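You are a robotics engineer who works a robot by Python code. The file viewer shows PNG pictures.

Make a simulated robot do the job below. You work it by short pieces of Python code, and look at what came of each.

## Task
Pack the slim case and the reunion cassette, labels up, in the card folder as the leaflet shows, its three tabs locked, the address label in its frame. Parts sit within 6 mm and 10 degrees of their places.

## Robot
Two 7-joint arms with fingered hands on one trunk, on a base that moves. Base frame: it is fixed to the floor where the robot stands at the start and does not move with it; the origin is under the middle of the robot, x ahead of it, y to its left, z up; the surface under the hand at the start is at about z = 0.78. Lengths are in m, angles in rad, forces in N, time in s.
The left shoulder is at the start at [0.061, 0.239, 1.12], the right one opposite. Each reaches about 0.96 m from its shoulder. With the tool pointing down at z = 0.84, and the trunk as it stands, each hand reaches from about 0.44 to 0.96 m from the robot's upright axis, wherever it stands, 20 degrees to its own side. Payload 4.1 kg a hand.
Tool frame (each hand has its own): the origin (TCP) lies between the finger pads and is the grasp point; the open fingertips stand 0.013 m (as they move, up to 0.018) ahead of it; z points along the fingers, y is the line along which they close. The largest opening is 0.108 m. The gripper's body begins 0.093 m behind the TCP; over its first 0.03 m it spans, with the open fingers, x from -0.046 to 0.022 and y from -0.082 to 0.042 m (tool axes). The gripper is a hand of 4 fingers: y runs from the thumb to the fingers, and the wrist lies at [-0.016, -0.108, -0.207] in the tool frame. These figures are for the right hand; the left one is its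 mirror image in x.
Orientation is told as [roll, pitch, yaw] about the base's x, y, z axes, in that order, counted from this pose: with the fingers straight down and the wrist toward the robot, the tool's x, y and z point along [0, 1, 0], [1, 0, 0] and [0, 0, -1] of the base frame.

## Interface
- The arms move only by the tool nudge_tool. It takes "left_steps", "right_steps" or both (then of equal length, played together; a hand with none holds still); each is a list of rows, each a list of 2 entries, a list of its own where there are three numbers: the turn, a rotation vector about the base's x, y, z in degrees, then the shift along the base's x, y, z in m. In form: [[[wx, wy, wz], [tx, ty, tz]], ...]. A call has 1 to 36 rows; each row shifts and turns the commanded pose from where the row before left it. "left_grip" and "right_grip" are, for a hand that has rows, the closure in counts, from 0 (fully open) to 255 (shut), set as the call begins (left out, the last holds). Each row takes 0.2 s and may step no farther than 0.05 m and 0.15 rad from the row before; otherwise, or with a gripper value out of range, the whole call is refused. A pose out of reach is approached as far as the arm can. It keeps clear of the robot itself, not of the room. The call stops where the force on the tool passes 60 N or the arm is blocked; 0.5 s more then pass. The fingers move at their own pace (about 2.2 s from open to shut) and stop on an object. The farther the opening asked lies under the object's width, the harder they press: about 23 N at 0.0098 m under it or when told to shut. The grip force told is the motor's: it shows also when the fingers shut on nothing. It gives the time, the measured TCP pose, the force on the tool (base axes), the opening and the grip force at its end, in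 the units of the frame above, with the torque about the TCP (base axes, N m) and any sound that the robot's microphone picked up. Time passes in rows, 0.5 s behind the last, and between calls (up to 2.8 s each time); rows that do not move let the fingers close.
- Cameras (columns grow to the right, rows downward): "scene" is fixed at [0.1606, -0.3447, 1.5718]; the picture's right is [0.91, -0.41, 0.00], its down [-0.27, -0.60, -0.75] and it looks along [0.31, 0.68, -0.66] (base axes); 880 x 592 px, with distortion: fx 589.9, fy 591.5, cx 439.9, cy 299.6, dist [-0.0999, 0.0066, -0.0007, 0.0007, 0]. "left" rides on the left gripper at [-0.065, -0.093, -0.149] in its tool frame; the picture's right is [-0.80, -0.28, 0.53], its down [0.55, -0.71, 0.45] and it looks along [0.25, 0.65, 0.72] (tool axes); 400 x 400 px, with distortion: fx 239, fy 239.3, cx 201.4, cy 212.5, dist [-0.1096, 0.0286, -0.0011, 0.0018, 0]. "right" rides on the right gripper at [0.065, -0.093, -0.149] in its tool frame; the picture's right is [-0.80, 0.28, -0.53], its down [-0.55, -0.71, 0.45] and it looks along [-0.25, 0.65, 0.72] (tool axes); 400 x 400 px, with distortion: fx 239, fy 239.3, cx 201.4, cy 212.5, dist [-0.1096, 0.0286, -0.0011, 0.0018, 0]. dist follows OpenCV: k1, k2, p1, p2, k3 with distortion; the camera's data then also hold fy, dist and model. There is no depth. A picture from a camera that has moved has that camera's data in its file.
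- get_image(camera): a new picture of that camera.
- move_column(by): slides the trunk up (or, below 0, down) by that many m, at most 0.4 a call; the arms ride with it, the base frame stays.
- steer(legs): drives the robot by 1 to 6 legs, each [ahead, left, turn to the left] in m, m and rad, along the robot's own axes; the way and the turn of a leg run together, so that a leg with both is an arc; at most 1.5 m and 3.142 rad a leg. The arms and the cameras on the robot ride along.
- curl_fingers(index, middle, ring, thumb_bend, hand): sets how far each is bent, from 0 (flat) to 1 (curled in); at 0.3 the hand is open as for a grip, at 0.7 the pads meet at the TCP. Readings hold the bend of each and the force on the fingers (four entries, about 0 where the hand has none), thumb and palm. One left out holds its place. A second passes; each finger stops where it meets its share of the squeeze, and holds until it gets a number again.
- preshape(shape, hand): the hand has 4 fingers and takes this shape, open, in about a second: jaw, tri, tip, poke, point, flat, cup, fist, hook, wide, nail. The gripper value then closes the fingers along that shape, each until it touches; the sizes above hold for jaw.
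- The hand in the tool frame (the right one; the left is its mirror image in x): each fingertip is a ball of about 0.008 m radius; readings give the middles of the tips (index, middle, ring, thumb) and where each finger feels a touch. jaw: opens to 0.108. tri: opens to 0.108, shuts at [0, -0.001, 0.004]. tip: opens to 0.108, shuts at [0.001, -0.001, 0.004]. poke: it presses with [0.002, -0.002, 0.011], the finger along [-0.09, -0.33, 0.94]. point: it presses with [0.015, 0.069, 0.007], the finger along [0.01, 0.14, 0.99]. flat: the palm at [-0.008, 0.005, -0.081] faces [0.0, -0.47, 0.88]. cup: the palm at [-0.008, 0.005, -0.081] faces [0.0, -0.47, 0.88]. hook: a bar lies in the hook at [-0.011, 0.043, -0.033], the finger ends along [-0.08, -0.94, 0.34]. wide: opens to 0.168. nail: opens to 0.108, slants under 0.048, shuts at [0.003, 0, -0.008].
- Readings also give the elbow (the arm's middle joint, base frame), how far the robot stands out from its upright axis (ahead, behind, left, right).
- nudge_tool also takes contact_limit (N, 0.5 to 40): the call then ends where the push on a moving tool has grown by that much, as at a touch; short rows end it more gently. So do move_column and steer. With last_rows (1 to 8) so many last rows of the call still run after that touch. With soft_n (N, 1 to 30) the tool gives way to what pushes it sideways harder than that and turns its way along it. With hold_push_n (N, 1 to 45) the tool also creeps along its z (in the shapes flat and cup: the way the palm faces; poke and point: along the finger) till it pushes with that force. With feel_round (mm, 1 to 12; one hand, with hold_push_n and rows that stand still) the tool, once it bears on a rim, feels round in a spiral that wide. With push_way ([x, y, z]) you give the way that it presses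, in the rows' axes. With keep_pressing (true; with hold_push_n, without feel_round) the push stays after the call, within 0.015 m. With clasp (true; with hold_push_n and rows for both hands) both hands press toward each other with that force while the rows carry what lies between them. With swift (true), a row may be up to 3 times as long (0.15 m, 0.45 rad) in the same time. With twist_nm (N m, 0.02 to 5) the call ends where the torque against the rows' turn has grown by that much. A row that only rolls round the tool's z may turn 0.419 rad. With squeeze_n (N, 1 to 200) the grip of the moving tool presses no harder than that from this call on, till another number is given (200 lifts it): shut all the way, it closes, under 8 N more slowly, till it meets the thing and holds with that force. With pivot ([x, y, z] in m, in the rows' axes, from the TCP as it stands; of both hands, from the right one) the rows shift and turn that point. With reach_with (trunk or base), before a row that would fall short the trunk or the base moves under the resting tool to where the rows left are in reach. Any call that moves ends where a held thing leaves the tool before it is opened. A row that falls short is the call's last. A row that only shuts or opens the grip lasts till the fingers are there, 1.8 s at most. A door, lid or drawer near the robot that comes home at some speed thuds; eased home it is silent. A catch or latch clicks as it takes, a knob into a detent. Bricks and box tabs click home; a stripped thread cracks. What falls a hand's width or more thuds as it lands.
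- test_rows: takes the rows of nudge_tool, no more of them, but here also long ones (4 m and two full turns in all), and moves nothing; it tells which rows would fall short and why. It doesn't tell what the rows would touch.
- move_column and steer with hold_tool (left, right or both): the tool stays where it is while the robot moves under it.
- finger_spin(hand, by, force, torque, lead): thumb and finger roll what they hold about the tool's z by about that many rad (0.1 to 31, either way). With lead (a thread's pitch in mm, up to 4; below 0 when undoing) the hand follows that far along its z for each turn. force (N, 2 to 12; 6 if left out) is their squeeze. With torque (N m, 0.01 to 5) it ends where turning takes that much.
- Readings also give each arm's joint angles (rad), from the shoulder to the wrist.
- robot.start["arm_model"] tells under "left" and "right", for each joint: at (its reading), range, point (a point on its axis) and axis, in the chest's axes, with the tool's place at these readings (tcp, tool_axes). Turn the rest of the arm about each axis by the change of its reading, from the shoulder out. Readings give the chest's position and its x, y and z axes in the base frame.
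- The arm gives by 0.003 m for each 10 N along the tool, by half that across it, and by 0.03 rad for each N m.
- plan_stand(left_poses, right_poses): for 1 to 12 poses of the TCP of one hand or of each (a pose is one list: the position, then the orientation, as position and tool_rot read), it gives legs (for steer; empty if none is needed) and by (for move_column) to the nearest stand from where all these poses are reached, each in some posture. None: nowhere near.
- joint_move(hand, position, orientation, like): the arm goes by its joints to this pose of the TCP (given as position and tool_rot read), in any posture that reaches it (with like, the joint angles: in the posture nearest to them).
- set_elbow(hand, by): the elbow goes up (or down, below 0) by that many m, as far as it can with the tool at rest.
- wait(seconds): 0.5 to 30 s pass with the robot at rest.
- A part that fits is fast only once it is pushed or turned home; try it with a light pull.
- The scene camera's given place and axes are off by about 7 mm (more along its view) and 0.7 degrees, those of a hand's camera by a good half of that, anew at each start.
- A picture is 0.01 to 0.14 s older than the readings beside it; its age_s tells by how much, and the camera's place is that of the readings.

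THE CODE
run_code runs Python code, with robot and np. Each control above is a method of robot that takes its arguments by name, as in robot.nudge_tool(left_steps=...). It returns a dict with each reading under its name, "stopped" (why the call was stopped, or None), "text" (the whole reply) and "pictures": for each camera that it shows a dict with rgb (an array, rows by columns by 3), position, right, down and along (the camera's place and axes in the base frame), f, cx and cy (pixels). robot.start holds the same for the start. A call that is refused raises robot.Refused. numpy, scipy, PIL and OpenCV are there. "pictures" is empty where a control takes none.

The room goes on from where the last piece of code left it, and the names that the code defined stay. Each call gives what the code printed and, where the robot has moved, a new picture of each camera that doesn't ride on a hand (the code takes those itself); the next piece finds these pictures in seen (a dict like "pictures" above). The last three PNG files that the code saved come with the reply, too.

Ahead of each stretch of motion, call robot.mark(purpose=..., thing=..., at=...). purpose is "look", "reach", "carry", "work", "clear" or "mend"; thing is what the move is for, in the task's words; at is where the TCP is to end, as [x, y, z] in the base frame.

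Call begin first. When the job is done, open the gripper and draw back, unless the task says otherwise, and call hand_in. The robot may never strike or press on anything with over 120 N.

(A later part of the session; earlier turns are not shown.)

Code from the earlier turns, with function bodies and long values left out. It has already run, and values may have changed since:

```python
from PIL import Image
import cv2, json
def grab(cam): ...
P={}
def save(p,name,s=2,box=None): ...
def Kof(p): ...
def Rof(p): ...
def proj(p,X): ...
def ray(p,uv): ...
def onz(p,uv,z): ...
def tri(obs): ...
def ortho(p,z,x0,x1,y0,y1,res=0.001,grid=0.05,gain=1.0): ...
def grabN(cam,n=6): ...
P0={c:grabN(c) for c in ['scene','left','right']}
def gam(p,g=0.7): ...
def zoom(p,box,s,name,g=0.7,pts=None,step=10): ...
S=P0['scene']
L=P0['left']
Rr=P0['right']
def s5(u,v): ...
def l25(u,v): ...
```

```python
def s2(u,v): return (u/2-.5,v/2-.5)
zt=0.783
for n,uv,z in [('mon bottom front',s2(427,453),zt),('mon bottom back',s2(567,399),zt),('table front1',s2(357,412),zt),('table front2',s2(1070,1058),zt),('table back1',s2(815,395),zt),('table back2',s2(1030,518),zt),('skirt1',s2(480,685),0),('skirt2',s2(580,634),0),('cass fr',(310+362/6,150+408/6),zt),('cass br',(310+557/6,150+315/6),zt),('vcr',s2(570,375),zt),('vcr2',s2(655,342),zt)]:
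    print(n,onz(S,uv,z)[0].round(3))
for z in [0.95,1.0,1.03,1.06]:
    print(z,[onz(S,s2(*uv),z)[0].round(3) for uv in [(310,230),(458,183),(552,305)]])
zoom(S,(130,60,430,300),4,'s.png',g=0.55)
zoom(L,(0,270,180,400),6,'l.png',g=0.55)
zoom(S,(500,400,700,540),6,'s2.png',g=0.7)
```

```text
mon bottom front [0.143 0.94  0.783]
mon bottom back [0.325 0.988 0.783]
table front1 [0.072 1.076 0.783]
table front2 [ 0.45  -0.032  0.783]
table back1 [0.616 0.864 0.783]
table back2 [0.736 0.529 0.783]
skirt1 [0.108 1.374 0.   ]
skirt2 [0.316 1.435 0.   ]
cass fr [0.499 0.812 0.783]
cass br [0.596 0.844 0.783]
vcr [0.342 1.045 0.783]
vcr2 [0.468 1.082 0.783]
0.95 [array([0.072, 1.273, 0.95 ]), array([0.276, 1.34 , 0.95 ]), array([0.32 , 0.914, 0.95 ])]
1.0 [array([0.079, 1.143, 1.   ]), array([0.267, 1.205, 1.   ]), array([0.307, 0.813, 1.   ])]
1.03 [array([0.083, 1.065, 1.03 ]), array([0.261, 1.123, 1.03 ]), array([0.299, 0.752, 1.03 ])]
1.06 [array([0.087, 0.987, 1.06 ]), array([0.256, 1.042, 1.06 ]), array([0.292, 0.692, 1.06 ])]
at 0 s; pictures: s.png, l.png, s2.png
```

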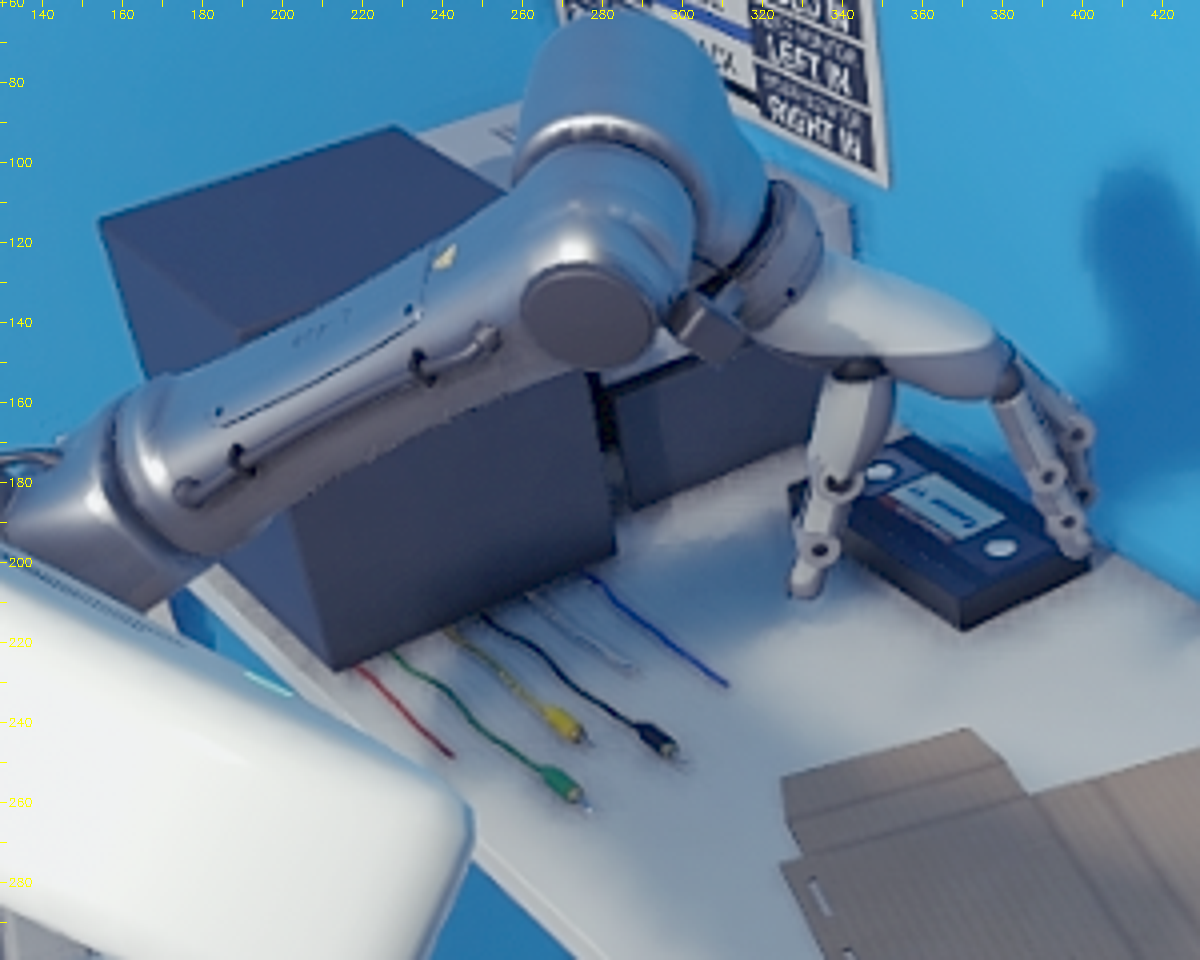

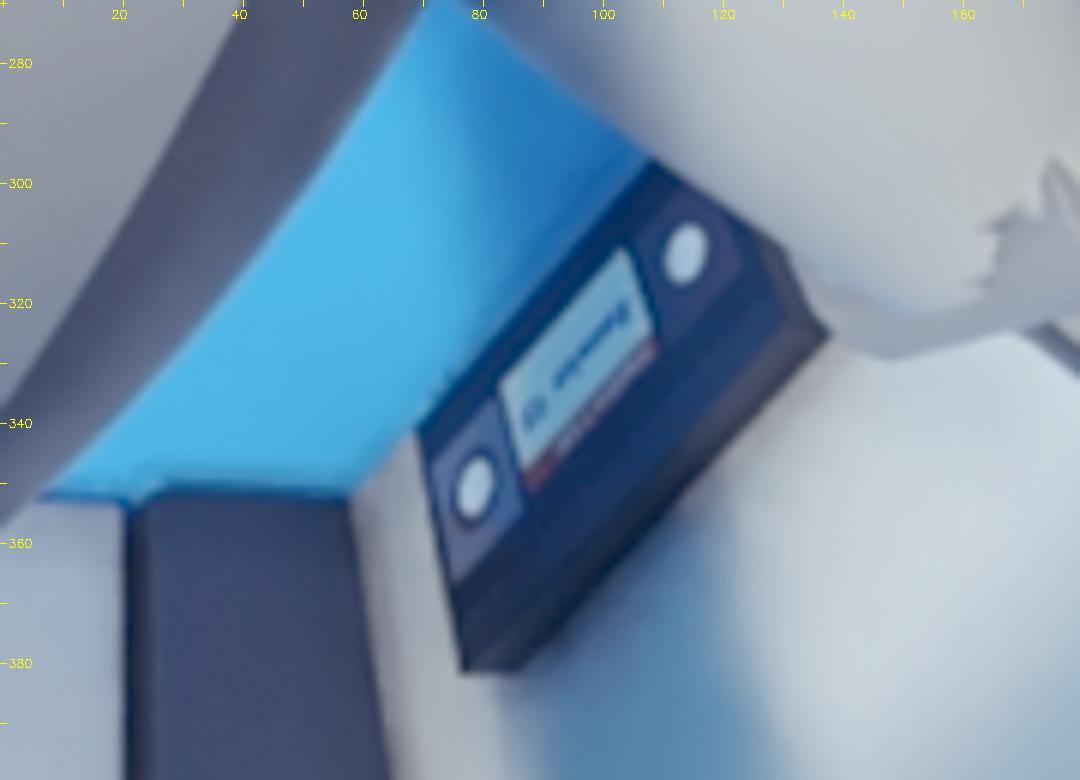

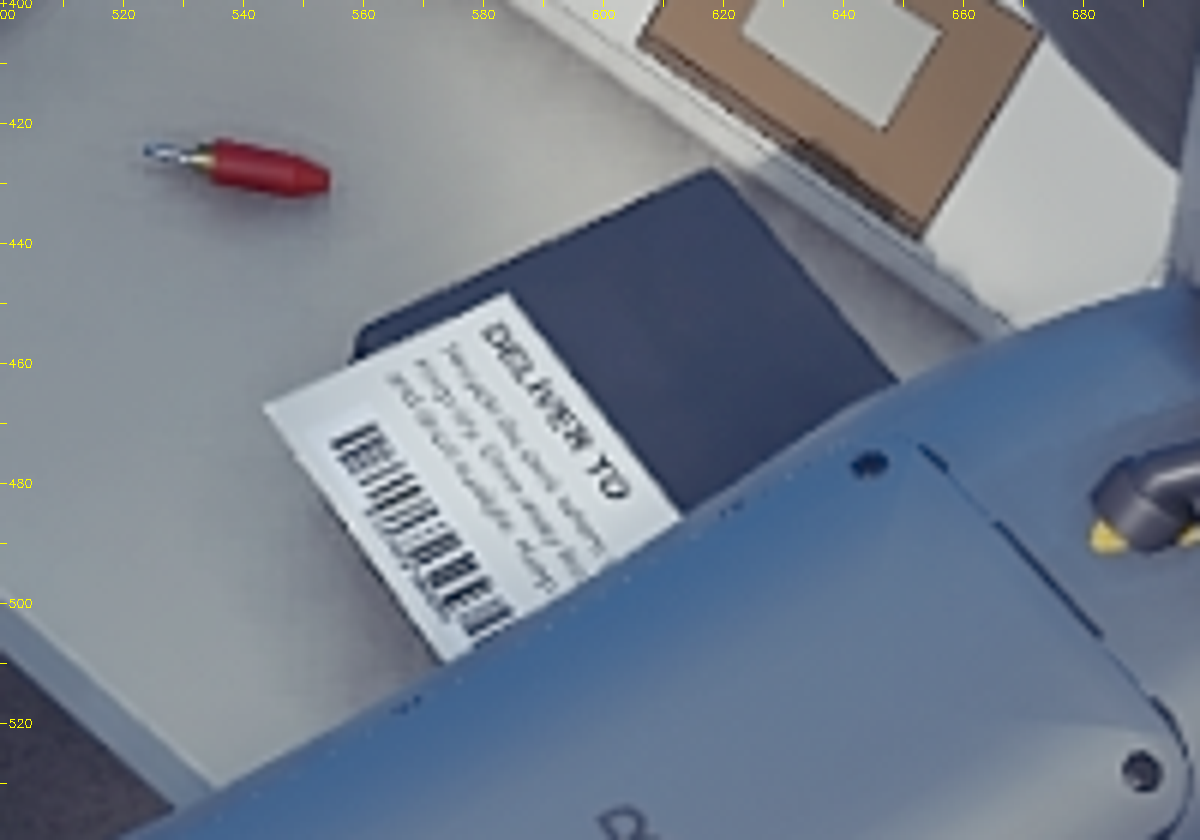

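```python
from scipy.spatial.transform import Rotation as Rot
R0=np.array([[0,1,0],[1,0,0],[0,0,-1.]]).T
def Rt(rpy): return Rot.from_euler('xyz',rpy).as_matrix()@R0
def rpy_of(R): return Rot.from_matrix(R@R0.T).as_euler('xyz')
st=robot.start
def tips(st,h):
    return np.array(st[h+'_position'])+np.array(st[h+'_fingertips'])@Rt(st[h+'_tool_rot']).T
print(tips(st,'left'),tips(st,'right'))
a=zoom(L,(170,300,260,390),8,None,pts=proj(L,tips(st,'left')),g=0.8)
b=zoom(Rr,(150,300,240,390),8,None,pts=proj(Rr,tips(st,'right')),g=0.6)
Image.fromarray(np.hstack([a,b])).save('a.png')
a=zoom(L,(130,150,220,240),8,None,pts=proj(L,tips(st,'left')),g=0.7)
b=zoom(Rr,(190,160,280,250),8,None,pts=proj(Rr,tips(st,'right')),g=0.6)
Image.fromarray(np.hstack([a,b])).save('b.png')
zoom(S,(310,120,420,220),10,'c.png',pts=proj(S,tips(st,'left')),g=0.6)
```

```text
[[0.4683871  0.5278042  1.01080852]
 [0.46898655 0.5465044  1.01062542]
 [0.46990041 0.56549979 1.0152417 ]
 [0.34649579 0.5430015  1.01388941]] [[0.72529166 0.1291959  1.02276791]
 [0.72709329 0.10909671 1.02358441]
 [0.72579933 0.09169971 1.0266044 ]
 [0.60339593 0.1126979  1.02502821]]
at 0 s; pictures: a.png, b.png, c.png
```

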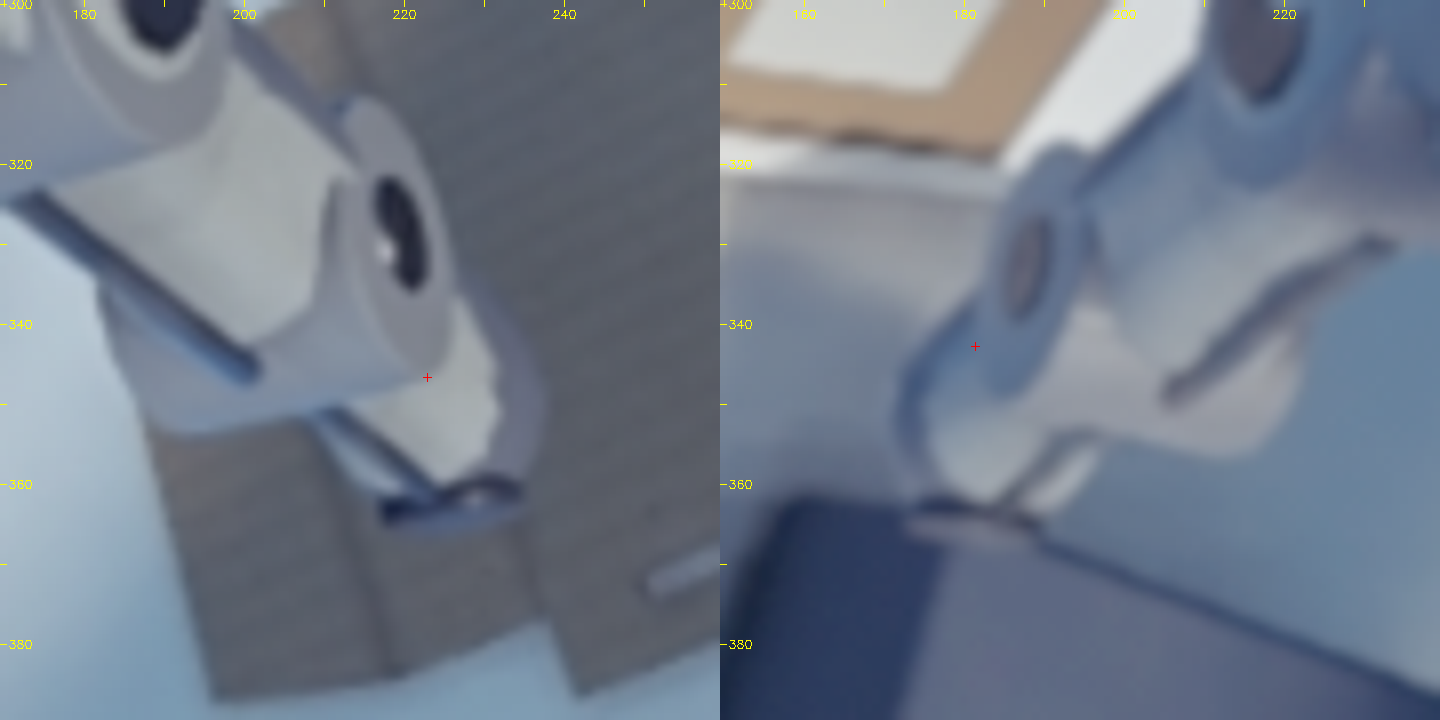

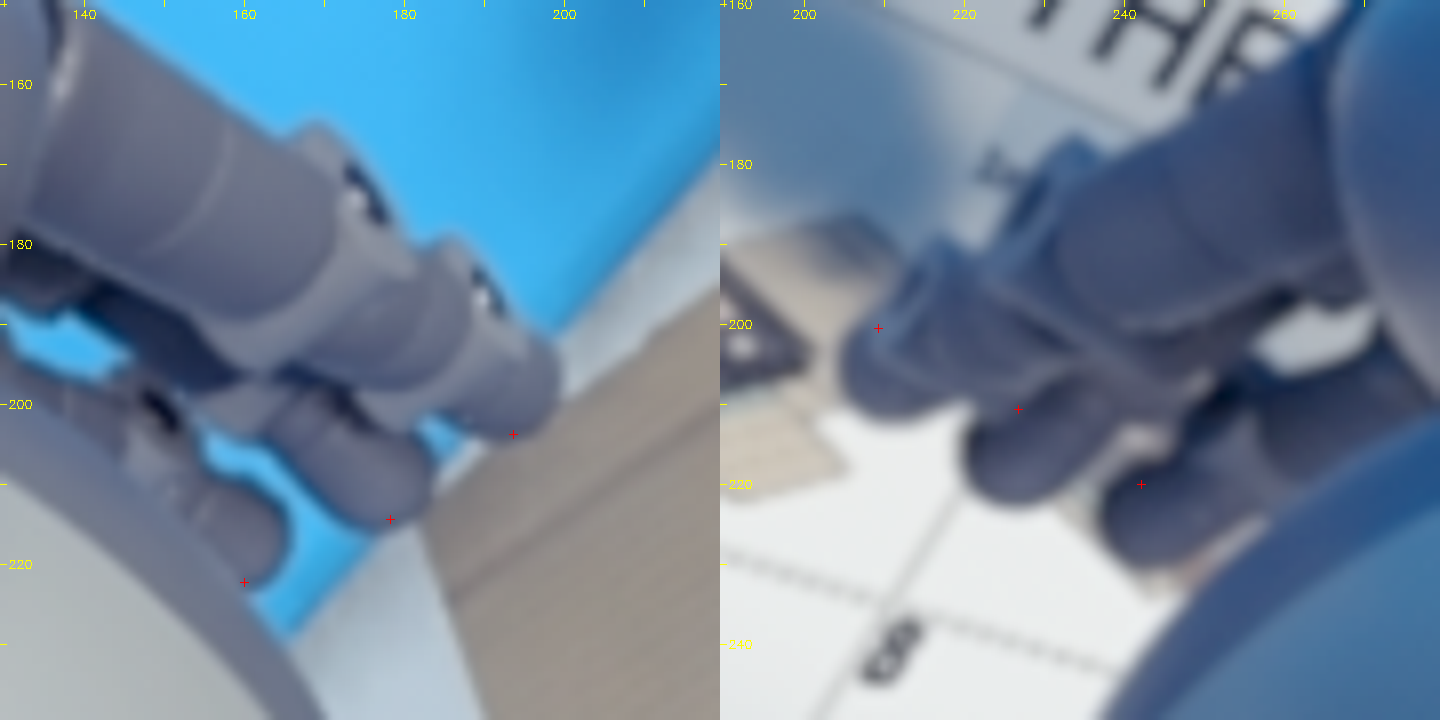

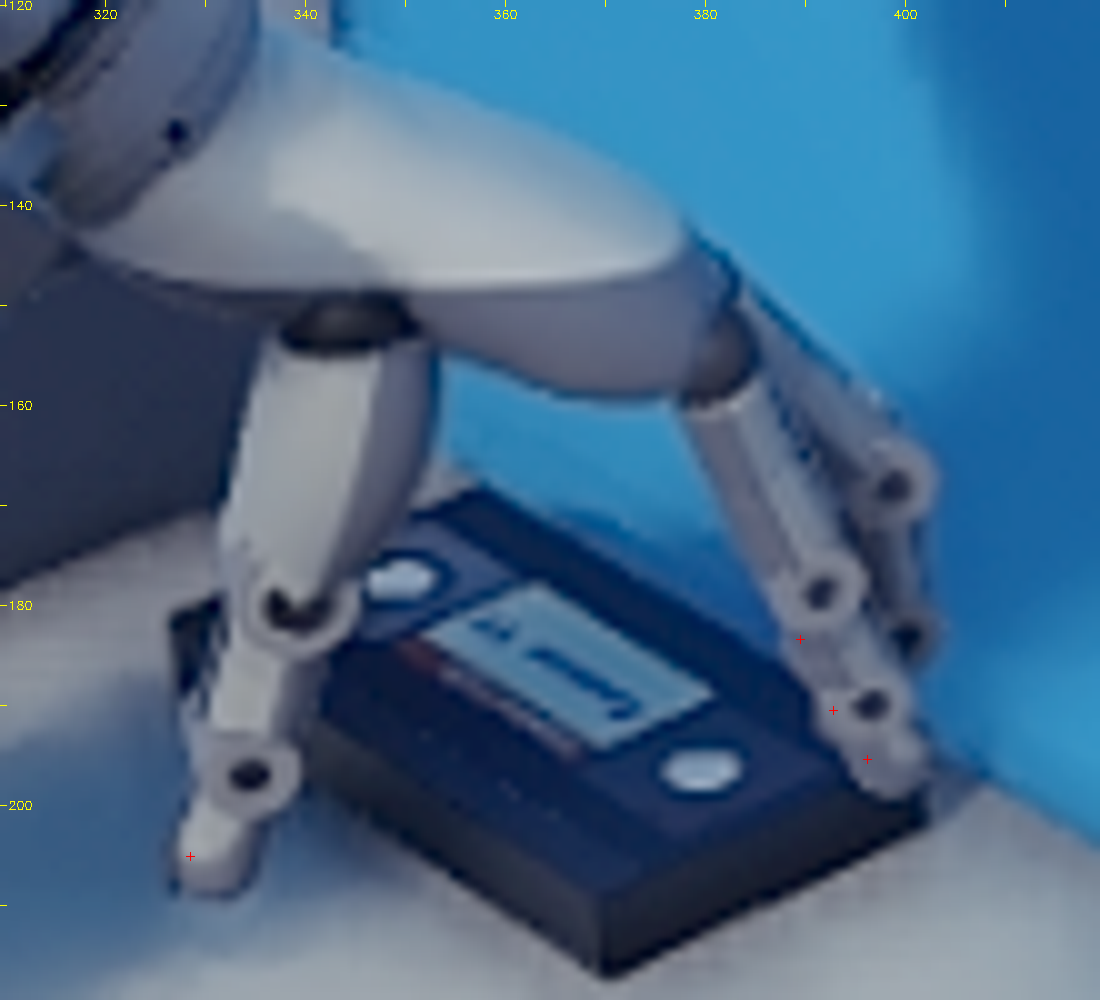

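```python
from scipy.optimize import least_squares
AM=robot.start['arm_model']
def fk(h,q):
    m=AM[h]; R=np.eye(3); t=np.zeros(3); pts=[]
    for i in range(7):
        a=np.array(m['axis'][i]);a=a/np.linalg.norm(a); p=np.array(m['point'][i])
        pts.append(R@p+t)
        Ri=Rot.from_rotvec(a*(q[i]-m['at'][i])).as_matrix()
        t=R@(p-Ri@p)+t; R=R@Ri
    return R@np.array(m['tcp'])+t, R@np.array(m['tool_axes']).T, np.array(pts)
def ik(h,pos,R,chest,head=0,q0=None,elbow_z=None):
    Rc=Rot.from_euler('z',head).as_matrix(); pl=Rc.T@(np.array(pos)-chest); Rl=Rc.T@R
    rg=np.array(AM[h]['range']); q0=np.array(AM[h]['at'] if q0 is None else q0)
    def f(q):
        p,Rq,pts=fk(h,q)
        r=[(p-pl)*10,Rot.from_matrix(Rq@Rl.T).as_rotvec()*2,(q-rg.mean(1))/(rg[:,1]-rg[:,0])*0.03]
        if elbow_z is not None: r.append([(pts[3][2]+chest[2]-elbow_z)*0.5])
        return np.concatenate(r)
    s=least_squares(f,np.clip(q0,rg[:,0]+.06,rg[:,1]-.06),bounds=(rg[:,0]+.05,rg[:,1]-.05))
    p,Rq,pts=fk(h,s.x)
    return s.x,np.linalg.norm(p-pl),np.linalg.norm(Rot.from_matrix(Rq@Rl.T).as_rotvec()),pts@Rc.T+chest
D=np.radians
def Ry(yaw,tilt=0,side=0):
    # tilt>0: fingers' side (tool +y) goes down, z swings toward -y
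    return Rot.from_euler('z',D(yaw)).as_matrix()@Rot.from_euler('y',D(tilt)).as_matrix()@Rot.from_euler('x',D(side)).as_matrix()@R0
print(Ry(0,30).round(2))
poses=[('right','case',[.451,.232,.81],Ry(109)),('right','caseplace',[.415,.55,.795],Ry(0)),('right','case19',[.451,.232,.81],Ry(19)),('right','caseplace90',[.415,.55,.795],Ry(90)),
('left','cass',[.518,.917,.80],Ry(19)),('left','cassplace',[.415,.55,.805],Ry(0)),
('left','wing',[.415,.70,.80],Ry(90,30)),('right','wing',[.415,.40,.80],Ry(-90,30)),('left','wing2',[.415,.61,.83],Ry(90,30)),('right','wing2',[.415,.49,.83],Ry(-90,30)),
('right','label',[.51,0,.83],Ry(0,-60)),('right','labelplace',[.39,.55,.84],Ry(0,-60)),('right','lid',[.66,.48,.80],Ry(0,20))]
for chest in [np.array([-0.15,0.42,1.12]),np.array([-0.2,0.5,1.2])]:
    print(chest)
    for h,n,p,R in poses:
        q,e,er,pts=ik(h,p,R,chest,q0=[0.5,0.8,0,1.5,1.2,-1.2,0.5])
        print(h,n,'err %.3f %.2f'%(e,er),'q',q.round(2),'elbow',pts[3].round(2),'wrist',pts[5].round(2))
```

```text
[[ 0.    0.87 -0.5 ]
 [ 1.    0.    0.  ]
 [ 0.   -0.5  -0.87]]
[-0.15  0.42  1.12]
right case err 0.000 0.00 q [ 0.94  0.88 -0.83  1.66  1.83 -1.39 -1.08] elbow [ 0.22 -0.06  1.01] wrist [0.5  0.14 1.02]
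right caseplace err 0.000 0.00 q [ 0.82  0.01 -1.03  1.7   0.11 -1.81  1.28] elbow [0.21 0.24 0.87] wrist [0.31 0.53 1.  ]
right case19 err 0.000 0.00 q [ 0.73  0.97 -0.94  2.15  0.64 -1.23  0.95] elbow [ 0.16 -0.09  0.98] wrist [0.35 0.18 1.02]
right caseplace90 err 0.000 0.00 q [ 1.18  0.42 -1.22  1.69  1.34 -0.96 -0.15] elbow [0.3  0.13 1.01] wrist [0.43 0.44 1.  ]
left cass err 0.000 0.00 q [ 0.48  1.1  -0.52  1.71  0.68 -1.18  0.92] elbow [0.08 0.98 0.98] wrist [0.41 0.9  1.01]
left cassplace err 0.000 0.00 q [ 0.68  0.71 -0.94  2.22  0.38 -1.66  1.27] elbow [0.17 0.86 0.91] wrist [0.31 0.57 1.01]
left wing err 0.000 0.00 q [ 0.87  1.12 -0.99  2.07  1.27 -1.65  2.65] elbow [0.16 0.95 1.05] wrist [0.4  0.71 1.03]
right wing err 0.004 0.03 q [ 0.97  0.48 -0.97  1.9   1.12 -1.96  2.95] elbow [0.26 0.08 0.95] wrist [0.4  0.38 1.03]
left wing2 err 0.000 0.00 q [ 1.09  1.01 -1.14  2.11  1.36 -1.66  2.86] elbow [0.22 0.91 1.08] wrist [0.4  0.62 1.06]
right wing2 err 0.010 0.09 q [ 1.1   0.29 -0.98  1.72  1.15 -1.96  2.95] elbow [0.29 0.16 0.97] wrist [0.41 0.47 1.06]
right label err 0.000 0.00 q [ 0.01  0.39  0.02  1.77 -0.21 -0.09  0.6 ] elbow [-0.05  0.03  0.77] wrist [ 0.28 -0.02  0.84]
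right labelplace err 0.000 0.00 q [ 0.31 -0.05 -1.11  1.57 -1.38 -1.21  1.44] elbow [0.05 0.23 0.76] wrist [0.16 0.53 0.85]
right lid err 0.011 0.06 q [ 1.53 -0.03 -1.59  0.37  1.57 -1.06  0.75] elbow [0.29 0.33 1.08] wrist [0.61 0.45 1.03]
[-0.2  0.5  1.2]
right case err 0.000 0.00 q [ 0.87  0.76 -0.73  1.24  1.73 -1.53 -1.43] elbow [0.17 0.06 1.05] wrist [0.5  0.14 1.02]
right caseplace err 0.000 0.00 q [ 0.7   0.17 -1.    1.62  0.09 -1.56  1.19] elbow [0.14 0.25 0.92] wrist [0.31 0.53 1.  ]
right case19 err 0.000 0.00 q [ 0.61  0.96 -0.89  1.86  0.68 -0.97  0.7 ] elbow [ 0.08 -0.02  1.03] wrist [0.35 0.18 1.02]
right caseplace90 err 0.000 0.00 q [ 1.02  0.46 -1.14  1.51  1.4  -0.97 -0.5 ] elbow [0.22 0.17 1.04] wrist [0.43 0.44 1.  ]
left cass err 0.000 0.00 q [ 0.56  0.82 -0.61  1.5   0.47 -1.15  0.95] elbow [0.08 0.98 0.99] wrist [0.41 0.9  1.01]
left cassplace err 0.000 0.00 q [ 0.64  0.41 -0.95  1.84  0.18 -1.54  1.16] elbow [0.12 0.84 0.93] wrist [0.31 0.57 1.01]
left wing err 0.000 0.00 q [ 0.84  0.79 -1.01  1.79  1.07 -1.67  2.62] elbow [0.16 0.95 1.05] wrist [0.4  0.71 1.03]
right wing err 0.000 0.00 q [ 0.95  0.61 -1.11  1.74  1.07 -1.7   2.78] elbow [0.2  0.11 1.04] wrist [0.4  0.39 1.03]
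left wing2 err 0.000 0.00 q [ 1.01  0.69 -1.14  1.8   1.16 -1.69  2.81] elbow [0.2  0.9  1.07] wrist [0.4  0.62 1.06]
right wing2 err 0.000 0.00 q [ 1.1   0.47 -1.19  1.67  1.16 -1.7   2.91] elbow [0.23 0.18 1.07] wrist [0.4  0.48 1.06]
right label err 0.000 0.00 q [ 0.13  0.51 -0.03  1.37  0.31  0.18  0.2 ] elbow [-0.05  0.07  0.87] wrist [ 0.28 -0.02  0.84]
right labelplace err 0.000 0.00 q [ 0.3   0.14 -1.04  1.47 -1.42 -1.09  1.72] elbow [0.   0.24 0.84] wrist [0.16 0.53 0.85]
right lid err 0.030 0.15 q [ 1.4   0.06 -1.68  0.37  1.57 -0.84  0.7 ] elbow [0.25 0.36 1.12] wrist [0.57 0.45 1.03]
at 0 s; pictures: none, as the robot has not moved
```

```python
nT=np.array([0.944,0.33,0]); tT=np.array([-0.33,0.944,0])
def boxdist(p,c0,dn,dt,ztop):
    r=p-np.array([c0[0],c0[1],0]); a=r@nT; b=r@tT
    return np.linalg.norm([max(-a,a-dn,0),max(-b,b-dt,0),max(p[2]-ztop,0)])
def clear_mon(pts):
    seg=[pts[1]+(pts[3]-pts[1])*s for s in np.linspace(0,1,8)]+[pts[3]+(pts[5]-pts[3])*s for s in np.linspace(0,1,8)]
    return min(boxdist(p,(0.143,0.94),0.19,0.215,1.0) for p in seg)
poses=[('right','case',[.451,.232,.81],Ry(109)),('right','caseplace',[.415,.55,.795],Ry(0)),
('left','cass',[.518,.917,.80],Ry(19)),('left','cassplace',[.415,.55,.805],Ry(0)),
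('left','wing',[.415,.70,.80],Ry(90,20)),('right','wing',[.415,.40,.80],Ry(-90,20)),('right','wing2',[.415,.49,.83],Ry(-90,20)),
('right','label',[.52,0,.83],Ry(90)),('right','labelplace',[.39,.55,.84],Ry(90)),('left','lid',[.68,.5,.79],Ry(0,0)),('right','lid',[.68,.5,.79],Ry(0,0))]
for x,y,hd,z in [(-0.1,0.35,0,1.22),(-0.1,0.35,20,1.22),(-0.12,0.42,10,1.27),(-0.08,0.28,25,1.22)]:
    chest=np.array([x,y,z]);print(chest,hd)
    for h,n,p,R in poses:
        q,e,er,pts=ik(h,p,R,chest,D(hd),q0=[0.5,0.8,0,1.5,1.2,-1.2,0.5])
        print('  ',h,n,'err %.3f %.2f'%(e,er),'q',q.round(2),'elbow',pts[3].round(2),'mon %.2f'%clear_mon(pts))
```

```text
[-0.1   0.35  1.22] 0
   right case err 0.000 0.00 q [ 0.86  0.79 -1.02  1.76  1.67 -1.16 -0.99] elbow [ 0.26 -0.1   1.07] mon 0.88
   right caseplace err 0.000 0.00 q [ 0.63 -0.19 -1.12  1.42 -0.14 -1.63  1.29] elbow [0.18 0.23 0.92] mon 0.44
   left cass err 0.000 0.00 q [ 0.26  1.08 -0.46  1.59  0.63 -0.92  0.83] elbow [0.07 0.91 1.05] mon 0.05
   left cassplace err 0.000 0.00 q [ 0.31  0.77 -0.87  2.21  0.15 -1.43  1.14] elbow [0.1  0.83 0.95] mon 0.12
   left wing err 0.000 0.00 q [ 0.47  1.02 -0.81  2.06  0.86 -1.79  2.51] elbow [0.13 0.89 1.04] mon 0.07
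   right wing err 0.012 0.10 q [ 0.89  0.23 -1.16  1.69  0.89 -1.96  2.95] elbow [0.29 0.1  0.99] mon 0.58
   right wing2 err 0.017 0.11 q [ 1.03  0.01 -1.15  1.45  0.95 -1.96  2.95] elbow [0.3  0.19 1.03] mon 0.50
   right label err 0.000 0.00 q [ 0.69  0.97 -0.64  1.44  1.75 -1.35 -1.21] elbow [ 0.2  -0.17  1.08] mon 0.88
   right labelplace err 0.000 0.00 q [ 1.14  0.27 -1.38  1.71  1.08 -0.88  0.09] elbow [0.34 0.11 1.07] mon 0.56
   left lid err 0.000 0.00 q [ 0.81  0.43 -0.86  1.24  0.4  -1.08  0.89] elbow [0.28 0.68 1.  ] mon 0.29
   right lid err 0.002 0.01 q [ 1.41 -0.25 -2.2   0.37  1.52 -0.68  1.3 ] elbow [0.29 0.31 1.11] mon 0.58
[-0.1   0.35  1.22] 20
   right case err 0.000 0.00 q [ 0.46  1.22 -0.77  2.03  1.68 -0.99 -0.92] elbow [ 0.3  -0.13  1.1 ] mon 0.83
   right caseplace err 0.000 0.00 q [ 0.43  0.   -0.87  1.69 -0.3  -1.77  1.24] elbow [0.2  0.24 0.88] mon 0.44
   left cass err 0.000 0.00 q [ 0.73  0.7  -0.77  1.3   0.63 -0.96  0.66] elbow [0.07 0.87 1.02] mon 0.07
   left cassplace err 0.000 0.00 q [ 0.62  0.49 -1.1   1.97  0.23 -1.38  1.03] elbow [0.07 0.8  0.95] mon 0.16
   left wing err 0.000 0.00 q [ 0.67  0.47 -0.82  1.73  0.59 -1.96  2.17] elbow [0.09 0.8  0.97] mon 0.14
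   right wing err 0.023 0.22 q [ 0.56  0.58 -0.88  2.02  0.82 -1.96  2.95] elbow [0.32 0.07 0.96] mon 0.61
   right wing2 err 0.032 0.28 q [ 0.74  0.42 -0.92  1.84  0.9  -1.96  2.95] elbow [0.35 0.15 0.98] mon 0.53
   right label err 0.000 0.00 q [ 0.04  1.28 -0.14  1.65  1.88 -1.23 -1.22] elbow [ 0.21 -0.18  1.11] mon 0.83
   right labelplace err 0.000 0.00 q [ 0.96  0.68 -1.3   2.01  0.87 -0.89  0.35] elbow [0.41 0.1  1.07] mon 0.56
   left lid err 0.000 0.00 q [ 1.15 -0.08 -1.08  0.59  0.61 -0.8   0.7 ] elbow [0.25 0.59 1.06] mon 0.36
   right lid err 0.000 0.00 q [ 0.85  0.26 -0.81  1.1   0.19 -1.27  1.2 ] elbow [0.35 0.22 0.99] mon 0.58
[-0.12  0.42  1.27] 10
   right case err 0.000 0.00 q [ 0.58  1.01 -0.83  1.72  1.71 -1.15 -1.19] elbow [ 0.23 -0.06  1.11] mon 0.81
   right caseplace err 0.000 0.00 q [ 0.42  0.05 -0.96  1.61 -0.24 -1.57  1.23] elbow [0.16 0.24 0.93] mon 0.44
   left cass err 0.000 0.00 q [ 0.53  0.75 -0.69  1.41  0.45 -0.96  0.84] elbow [0.07 0.93 1.04] mon 0.04
   left cassplace err 0.000 0.00 q [ 0.46  0.41 -1.03  1.87  0.05 -1.38  1.05] elbow [0.08 0.81 0.96] mon 0.15
   left wing err 0.000 0.00 q [ 0.51  0.43 -0.73  1.72  0.44 -1.96  2.23] elbow [0.1  0.82 0.98] mon 0.12
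   right wing err 0.004 0.03 q [ 0.65  0.49 -1.04  1.85  0.77 -1.96  2.95] elbow [0.26 0.11 1.01] mon 0.57
   right wing2 err 0.013 0.10 q [ 0.78  0.33 -1.05  1.71  0.82 -1.96  2.95] elbow [0.29 0.19 1.02] mon 0.50
   right label err 0.000 0.00 q [ 0.45  1.04 -0.37  1.22  1.75 -1.42 -1.46] elbow [ 0.2  -0.09  1.11] mon 0.81
   right labelplace err 0.000 0.00 q [ 0.94  0.6  -1.34  1.87  0.99 -0.81  0.07] elbow [0.33 0.11 1.1 ] mon 0.56
   left lid err 0.000 0.00 q [ 1.14 -0.06 -1.31  0.43  0.73 -0.67  0.89] elbow [0.26 0.61 1.1 ] mon 0.35
   right lid err 0.000 0.00 q [ 0.93  0.11 -0.91  0.76  0.24 -0.99  1.12] elbow [0.3  0.28 1.05] mon 0.58
[-0.08  0.28  1.22] 25
   right case err 0.000 0.00 q [ 0.48  1.24 -0.87  2.14  1.53 -0.86 -0.7 ] elbow [ 0.36 -0.16  1.11] mon 0.88
   right caseplace err 0.000 0.00 q [ 0.48 -0.07 -0.86  1.57 -0.33 -1.79  1.33] elbow [0.23 0.23 0.89] mon 0.44
   left cass err 0.000 0.00 q [ 0.82  0.64 -0.76  1.09  0.76 -0.87  0.42] elbow [0.08 0.8  1.04] mon 0.12
   left cassplace err 0.000 0.00 q [ 0.65  0.58 -1.11  1.98  0.32 -1.27  0.96] elbow [0.04 0.77 0.97] mon 0.19
   left wing err 0.000 0.00 q [ 0.7   0.51 -0.82  1.67  0.61 -1.88  2.05] elbow [0.07 0.76 0.98] mon 0.19
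   right wing err 0.032 0.29 q [ 0.5   0.48 -0.82  2.    0.71 -1.96  2.95] elbow [0.33 0.05 0.93] mon 0.63
   right wing2 err 0.040 0.32 q [ 0.7   0.32 -0.86  1.77  0.8  -1.96  2.95] elbow [0.36 0.15 0.95] mon 0.54
   right label err 0.000 0.00 q [-0.17  1.32 -0.05  1.88  1.83 -1.07 -1.05] elbow [ 0.23 -0.25  1.12] mon 0.88
   right labelplace err 0.000 0.00 q [ 0.96  0.61 -1.3   1.96  0.8  -0.94  0.47] elbow [0.44 0.1  1.06] mon 0.56
   left lid err 0.000 0.00 q [ 1.13 -0.05 -1.05  0.65  0.64 -0.8   0.58] elbow [0.24 0.57 1.06] mon 0.39
   right lid err 0.000 0.00 q [ 0.85  0.23 -0.8   1.07  0.15 -1.33  1.27] elbow [0.38 0.21 0.99] mon 0.58
at 0 s; pictures: none, as the robot has not moved
```

```python
def r5(u,v): return (u/5-.5,60+v/5-.5)
def l6(u,v): return (200+u/6-.5,v/6-.5)
for n,obs in [('cell67',[(S,s2(1203,694)),(Rr,r5(563,1040)),(L,l6(1075,203))]),('cell56',[(S,s2(1113,638)),(Rr,r5(131,945)),(L,l6(850,440))]),('x2356',[(Rr,r5(205,608)),(L,l6(660,180))]),('bottom',[(S,s2(1158,782)),(Rr,r5(475,1250))])]:
    X,e=tri(obs);print(n,X.round(4),e)
def plane_view(p,O,U,V,w,h,res):
    a,b=np.meshgrid(np.arange(0,w,res),np.arange(h,0,-res))
    X=O+a.reshape(-1,1)*U+b.reshape(-1,1)*V
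    uv=proj(p,X).astype(np.float32)
    return cv2.remap(p['rgb'],uv[:,0].reshape(a.shape),uv[:,1].reshape(a.shape),cv2.INTER_CUBIC)
O=np.array([0.577,0.341,0.785]);U=-tT
X1=tri([(S,s2(1203,694)),(Rr,r5(563,1040)),(L,l6(1075,203))])[0]
X2=tri([(Rr,r5(205,608)),(L,l6(660,180))])[0]
V=X2-O;V-=U*(V@U);V/=np.linalg.norm(V);print(V)
Image.fromarray(gam(plane_view(Rr,O,U,V,0.45,0.33,0.0003),0.8)).save('a.png')
Image.fromarray(gam(plane_view(L,O,U,V,0.3,0.33,0.0003),0.8)).save('b.png')
```

```text
cell67 [0.6795 0.1612 0.8771] [array([-0.8, -0.8]), array([ 2., -0.]), array([-0.1,  1. ])]
cell56 [0.6497 0.2527 0.8769] [array([-1. , -2.1]), array([ 4. , -0.7]), array([1.4, 1.6])]
x2356 [0.6865 0.269  0.956 ] [array([-0.1, -1.8]), array([1.1, 0.3])]
bottom [0.6418 0.1482 0.7961] [array([-0.6,  0. ]), array([ 0.6, -0.4])]
[0.39814562 0.13920332 0.90669868]
at 0 s; pictures: a.png, b.png
```

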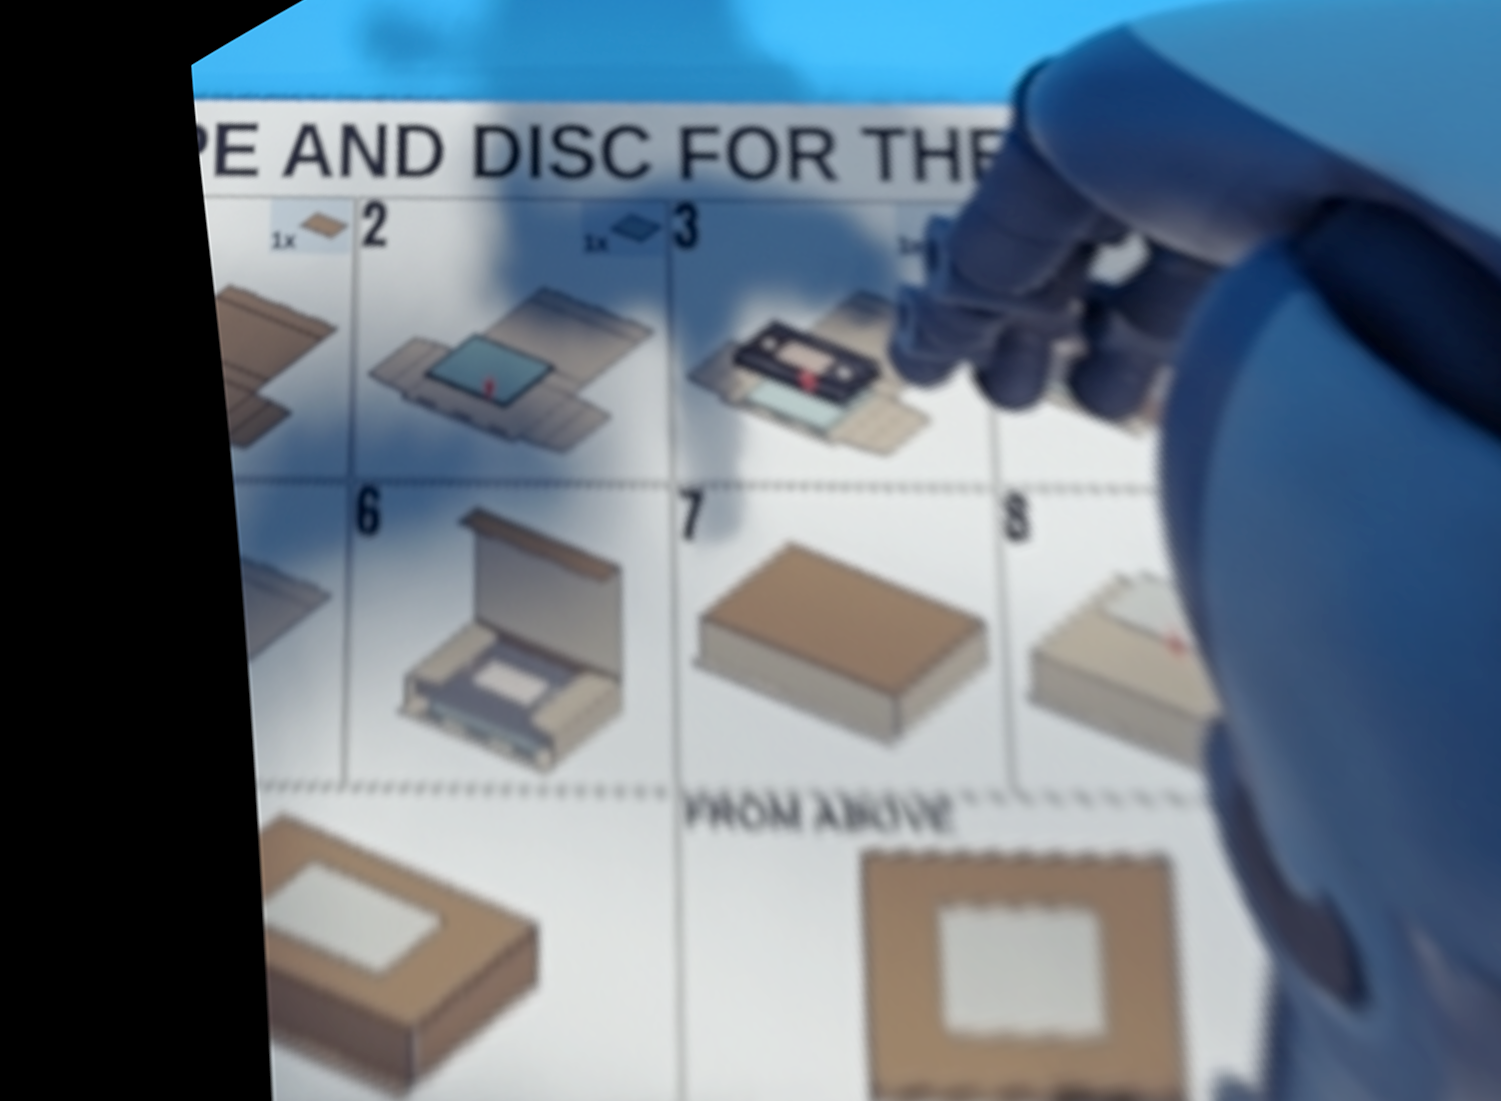

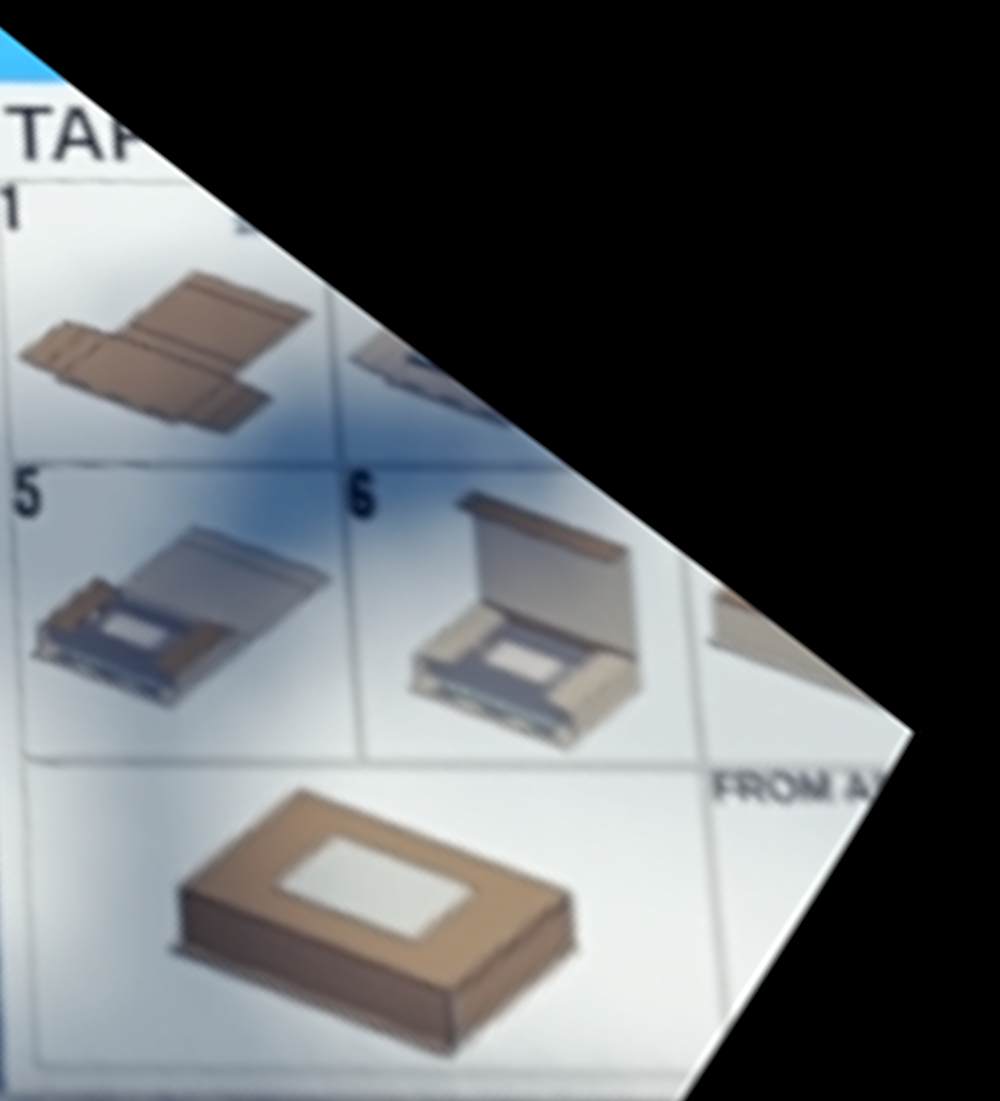

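```python
poses=[('left','thumb',[.415,.70,.79],Ry(-90,-15)),('left','thumb60',[.415,.70,.79],Ry(-70,-15)),('left','fing',[.415,.70,.79],Ry(90,15)),('left','thumb2',[.415,.60,.83],Ry(-90,-15)),('right','thumb',[.415,.40,.79],Ry(90,-15)),('right','fingL',[.415,.70,.79],Ry(90,15)),('left','cass',[.518,.917,.80],Ry(19,-8)),('left','lid',[.68,.5,.79],Ry(0,10)),('right','lid',[.68,.5,.79],Ry(0,10))]
for x,y,hd,z in [(-0.11,0.36,8,1.25)]:
    chest=np.array([x,y,z]);print(chest,hd)
    for h,n,p,R in poses:
      for ez in [None,1.2]:
        q,e,er,pts=ik(h,p,R,chest,D(hd),q0=[0.5,0.8,0,1.5,1.2,-1.2,0.5],elbow_z=ez)
        print('  ',h,n,'err %.3f %.2f'%(e,er),'q',q.round(2),'elbow',pts[3].round(2),'wrist',pts[5].round(2),'mon %.2f'%clear_mon(pts))
print(robot.plan_stand(left_poses=[[.518,.917,.80,0,0,D(19)],[.415,.55,.805,0,0,0],[.415,.7,.79,0,0,D(-90)],[.68,.5,.79,0,0,0]],right_poses=[[.451,.232,.81,0,0,D(109)],[.415,.55,.795,0,0,0],[.415,.4,.79,0,0,D(90)],[.52,0,.83,0,0,D(90)]]))
```

```text
[-0.11  0.36  1.25] 8
   left thumb err 0.000 0.00 q [ 0.55  0.83 -0.6   1.41  1.89 -1.33 -1.44] elbow [0.1  0.88 1.05] wrist [0.43 0.86 0.96] mon 0.07
   left thumb err 0.000 0.00 q [ 1.11  1.   -1.62  1.29  2.72 -0.94 -1.88] elbow [0.18 0.89 1.19] wrist [0.43 0.86 0.96] mon 0.14
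   left thumb60 err 0.000 0.00 q [ 0.42  0.92 -0.59  1.63  1.79 -0.98 -1.12] elbow [0.05 0.91 1.05] wrist [0.38 0.85 0.96] mon 0.05
   left thumb60 err 0.000 0.00 q [ 1.    1.12 -1.52  1.54  2.64 -0.58 -1.62] elbow [0.14 0.93 1.19] wrist [0.38 0.85 0.96] mon 0.11
   left fing err 0.000 0.00 q [ 0.49  0.59 -0.74  1.8   0.48 -1.96  2.24] elbow [0.1  0.81 0.98] wrist [0.4  0.65 1.02] mon 0.14
   left fing err 0.000 0.00 q [ 1.18  0.93 -1.76  1.9   1.05 -1.36  2.82] elbow [0.21 0.87 1.2 ] wrist [0.4  0.65 1.02] mon 0.21
   left thumb2 err 0.000 0.00 q [ 0.62  0.85 -0.75  1.67  1.85 -1.13 -1.17] elbow [0.12 0.88 1.06] wrist [0.43 0.76 1.  ] mon 0.09
   left thumb2 err 0.000 0.00 q [ 1.1   1.   -1.48  1.61  2.45 -0.74 -1.51] elbow [0.18 0.89 1.2 ] wrist [0.43 0.76 1.  ] mon 0.18
   right thumb err 0.000 0.00 q [ 0.71  0.78 -1.19  1.87  1.3  -0.56 -0.45] elbow [ 0.27 -0.05  1.05] wrist [0.43 0.24 0.96] mon 0.75
   right thumb err 0.000 0.00 q [ 1.12  0.82 -1.86  1.82  0.75 -0.    0.33] elbow [ 0.34 -0.02  1.16] wrist [0.43 0.24 0.96] mon 0.75
   right fingL err 0.000 0.00 q [ 1.15 -0.24 -1.19  0.8   1.09 -1.06 -0.24] elbow [0.27 0.35 1.09] wrist [0.43 0.65 1.02] mon 0.37
   right fingL err 0.000 0.00 q [ 1.56 -0.24 -1.96  0.8   2.04 -0.63 -0.24] elbow [0.29 0.39 1.19] wrist [0.43 0.65 1.02] mon 0.37
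   left cass err 0.000 0.00 q [ 0.38  0.84 -0.55  1.46  0.38 -0.82  0.82] elbow [0.05 0.89 1.02] wrist [0.38 0.89 0.99] mon 0.05
   left cass err 0.000 0.00 q [ 0.99  1.17 -1.79  1.42  0.11 -0.45  1.96] elbow [0.12 0.94 1.2 ] wrist [0.38 0.89 0.99] mon 0.10
   left lid err 0.000 0.00 q [ 1.11  0.09 -1.    0.59  0.75 -0.93  0.63] elbow [0.29 0.59 1.09] wrist [0.61 0.52 1.01] mon 0.37
   left lid err 0.000 0.00 q [ 1.46  0.12 -2.25  0.7   1.83 -0.5   0.88] elbow [0.32 0.58 1.19] wrist [0.61 0.52 1.01] mon 0.41
   right lid err 0.005 0.02 q [ 1.34 -0.08 -1.97  0.37  1.55 -0.77  1.1 ] elbow [0.32 0.32 1.13] wrist [0.6  0.48 1.01] mon 0.59
   right lid err 0.005 0.02 q [ 1.36 -0.07 -2.04  0.39  1.61 -0.75  1.11] elbow [0.32 0.32 1.14] wrist [0.6  0.48 1.01] mon 0.59
{'stopped': None, 'text': 'legs: [[0.0, 0.225, 0.0]]\nby: -0.1', 'legs': [[0.0, 0.225, 0.0]], 'by': -0.1, 'pictures': {}}
at 0 s; pictures: scene
```

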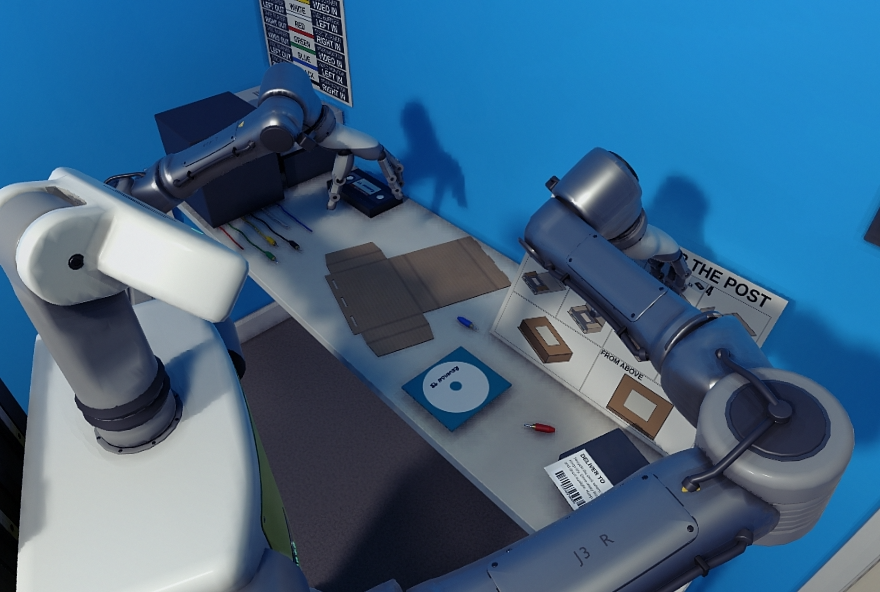

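```python
SHOTS=[]
def shot(cam,st,tag,n=3):
    p=grabN(cam,n); p['cam']=cam; p['tag']=tag; p['st']={k:v for k,v in st.items() if k not in('pictures','text','arm_model')}; SHOTS.append(p); return p
for c in ['scene','left','right']:
    p=P0[c];p['cam']=c;p['tag']='start';p['st']={k:v for k,v in robot.start.items() if k not in('pictures','text','arm_model')};SHOTS.append(p)
def brief(st,hs=('left','right')):
    print('t',st['t'],'stopped',st['stopped'],'base',st.get('robot x, y, heading'),'chest',st.get('chest position'))
    for h in hs:
        print(' ',h,st[h+'_position'],np.degrees(st[h+'_tool_rot']).round(1),'F',st[h+'_contact_force'],'M',st[h+'_moment'],'w',st[h+'_grip_width'],'ff',st[h+'_finger forces'],'elb',st[h+'_elbow'],'q',st[h+'_joint angles'])
robot.mark(purpose='reach',thing='slim case and card folder',at=[0.545,0.5,1.157])
st=robot.move_column(by=0.13); brief(st)
A={c:shot(c,st,'up') for c in ['scene','left','right']}
st=robot.steer(legs=[[-0.085,0.31,0.12]]); print(st['text'])
B={c:shot(c,st,'stand') for c in ['scene','left','right']}
save(gam(B['scene'],.8),'s.png',2)
Image.fromarray(np.vstack([np.hstack([gam(A['left'],.8),gam(A['right'],.8)]),np.hstack([gam(B['left'],.8),gam(B['right'],.8)])])).resize((1600,1600),Image.LANCZOS).save('a.png')
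save(gam(A['scene'],.8),'b.png',2)
```

```text
t 2.1 stopped None base [0.0004, 0.0019, -0.006] chest [0.0049, 0.0026, 1.2485]
  left [0.4092, 0.538, 1.1444] [0.  0.3 0. ] F [-0.8, 0.1, 0.6] M [-0.01, 0.02, 0.02] w 0.1074 ff [0.0, 0.0, 0.0, 0.0, 0.0, 0.1] elb [0.0075, 0.6135, 1.1812] q [-0.412, 1.309, 0.857, 2.334, 1.417, -1.475, 0.468]
  right [0.6647, 0.1195, 1.1551] [-0.1  0.2  0. ] F [0.7, 0.0, 0.6] M [-0.01, 0.01, 0.02] w 0.1076 ff [0.1, 0.0, 0.1, 0.1, 0.1, 0.1] elb [0.469, -0.2306, 1.3435] q [1.73, 0.435, -1.342, 1.665, 1.108, -1.515, 1.613]
t: 5.1
left_position: [0.2353, 0.8871, 1.1452]
left_tool_rot: [-0.002, 0.003, 0.125]
left_contact_force: [0.3, 0.2, -0.8]
left_moment: [-0.01, 0.01, -0.01]
left_grip_width: 0.1074
left_finger_force: 0.1
left_shape: jaw
left_bend: [0.3, 0.3, 0.3, 0.3]
left_finger forces: [0.0, 0.0, 0.0, 0.0, 0.1, 0.0]
left_fingertips: [[-0.0088, 0.0609, 0.0042], [0.0099, 0.0615, 0.0044], [0.0289, 0.0624, -0.0002], [0.0064, -0.061, 0.0015]]
left_joint angles: [-0.414, 1.309, 0.859, 2.334, 1.419, -1.477, 0.468]
left_elbow: [-0.177, 0.9119, 1.1795]
right_position: [0.5398, 0.5045, 1.1567]
right_tool_rot: [-0.001, 0.001, 0.122]
right_contact_force: [0.4, -0.4, 0.1]
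right_moment: [0.04, 0.02, -0.01]
right_grip_width: 0.1076
right_finger_force: 0.1
right_shape: jaw
right_bend: [0.3, 0.3, 0.3, 0.3]
right_finger forces: [0.0, 0.1, 0.0, 0.0, 0.1, 0.0]
right_fingertips: [[0.0099, 0.0611, 0.0041], [-0.0102, 0.0629, 0.0033], [-0.0276, 0.0616, 0.0003], [-0.0066, -0.0608, 0.0021]]
right_joint angles: [1.73, 0.438, -1.342, 1.667, 1.108, -1.517, 1.613]
right_elbow: [0.3904, 0.1299, 1.3422]
trunk travel left (down, up): [-0.755, 0.185]
robot x, y, heading: [-0.1023, 0.3039, 0.124]
stands out: [0.746, 0.289, 0.687, 0.314]
chest position: [-0.0996, 0.3064, 1.2477]
chest axes: [[0.9923, 0.1238, -0.003], [-0.1238, 0.9923, -0.0025], [0.0027, 0.0028, 1.0]]
at 5 s; pictures: scene, s.png, a.png, b.png
```

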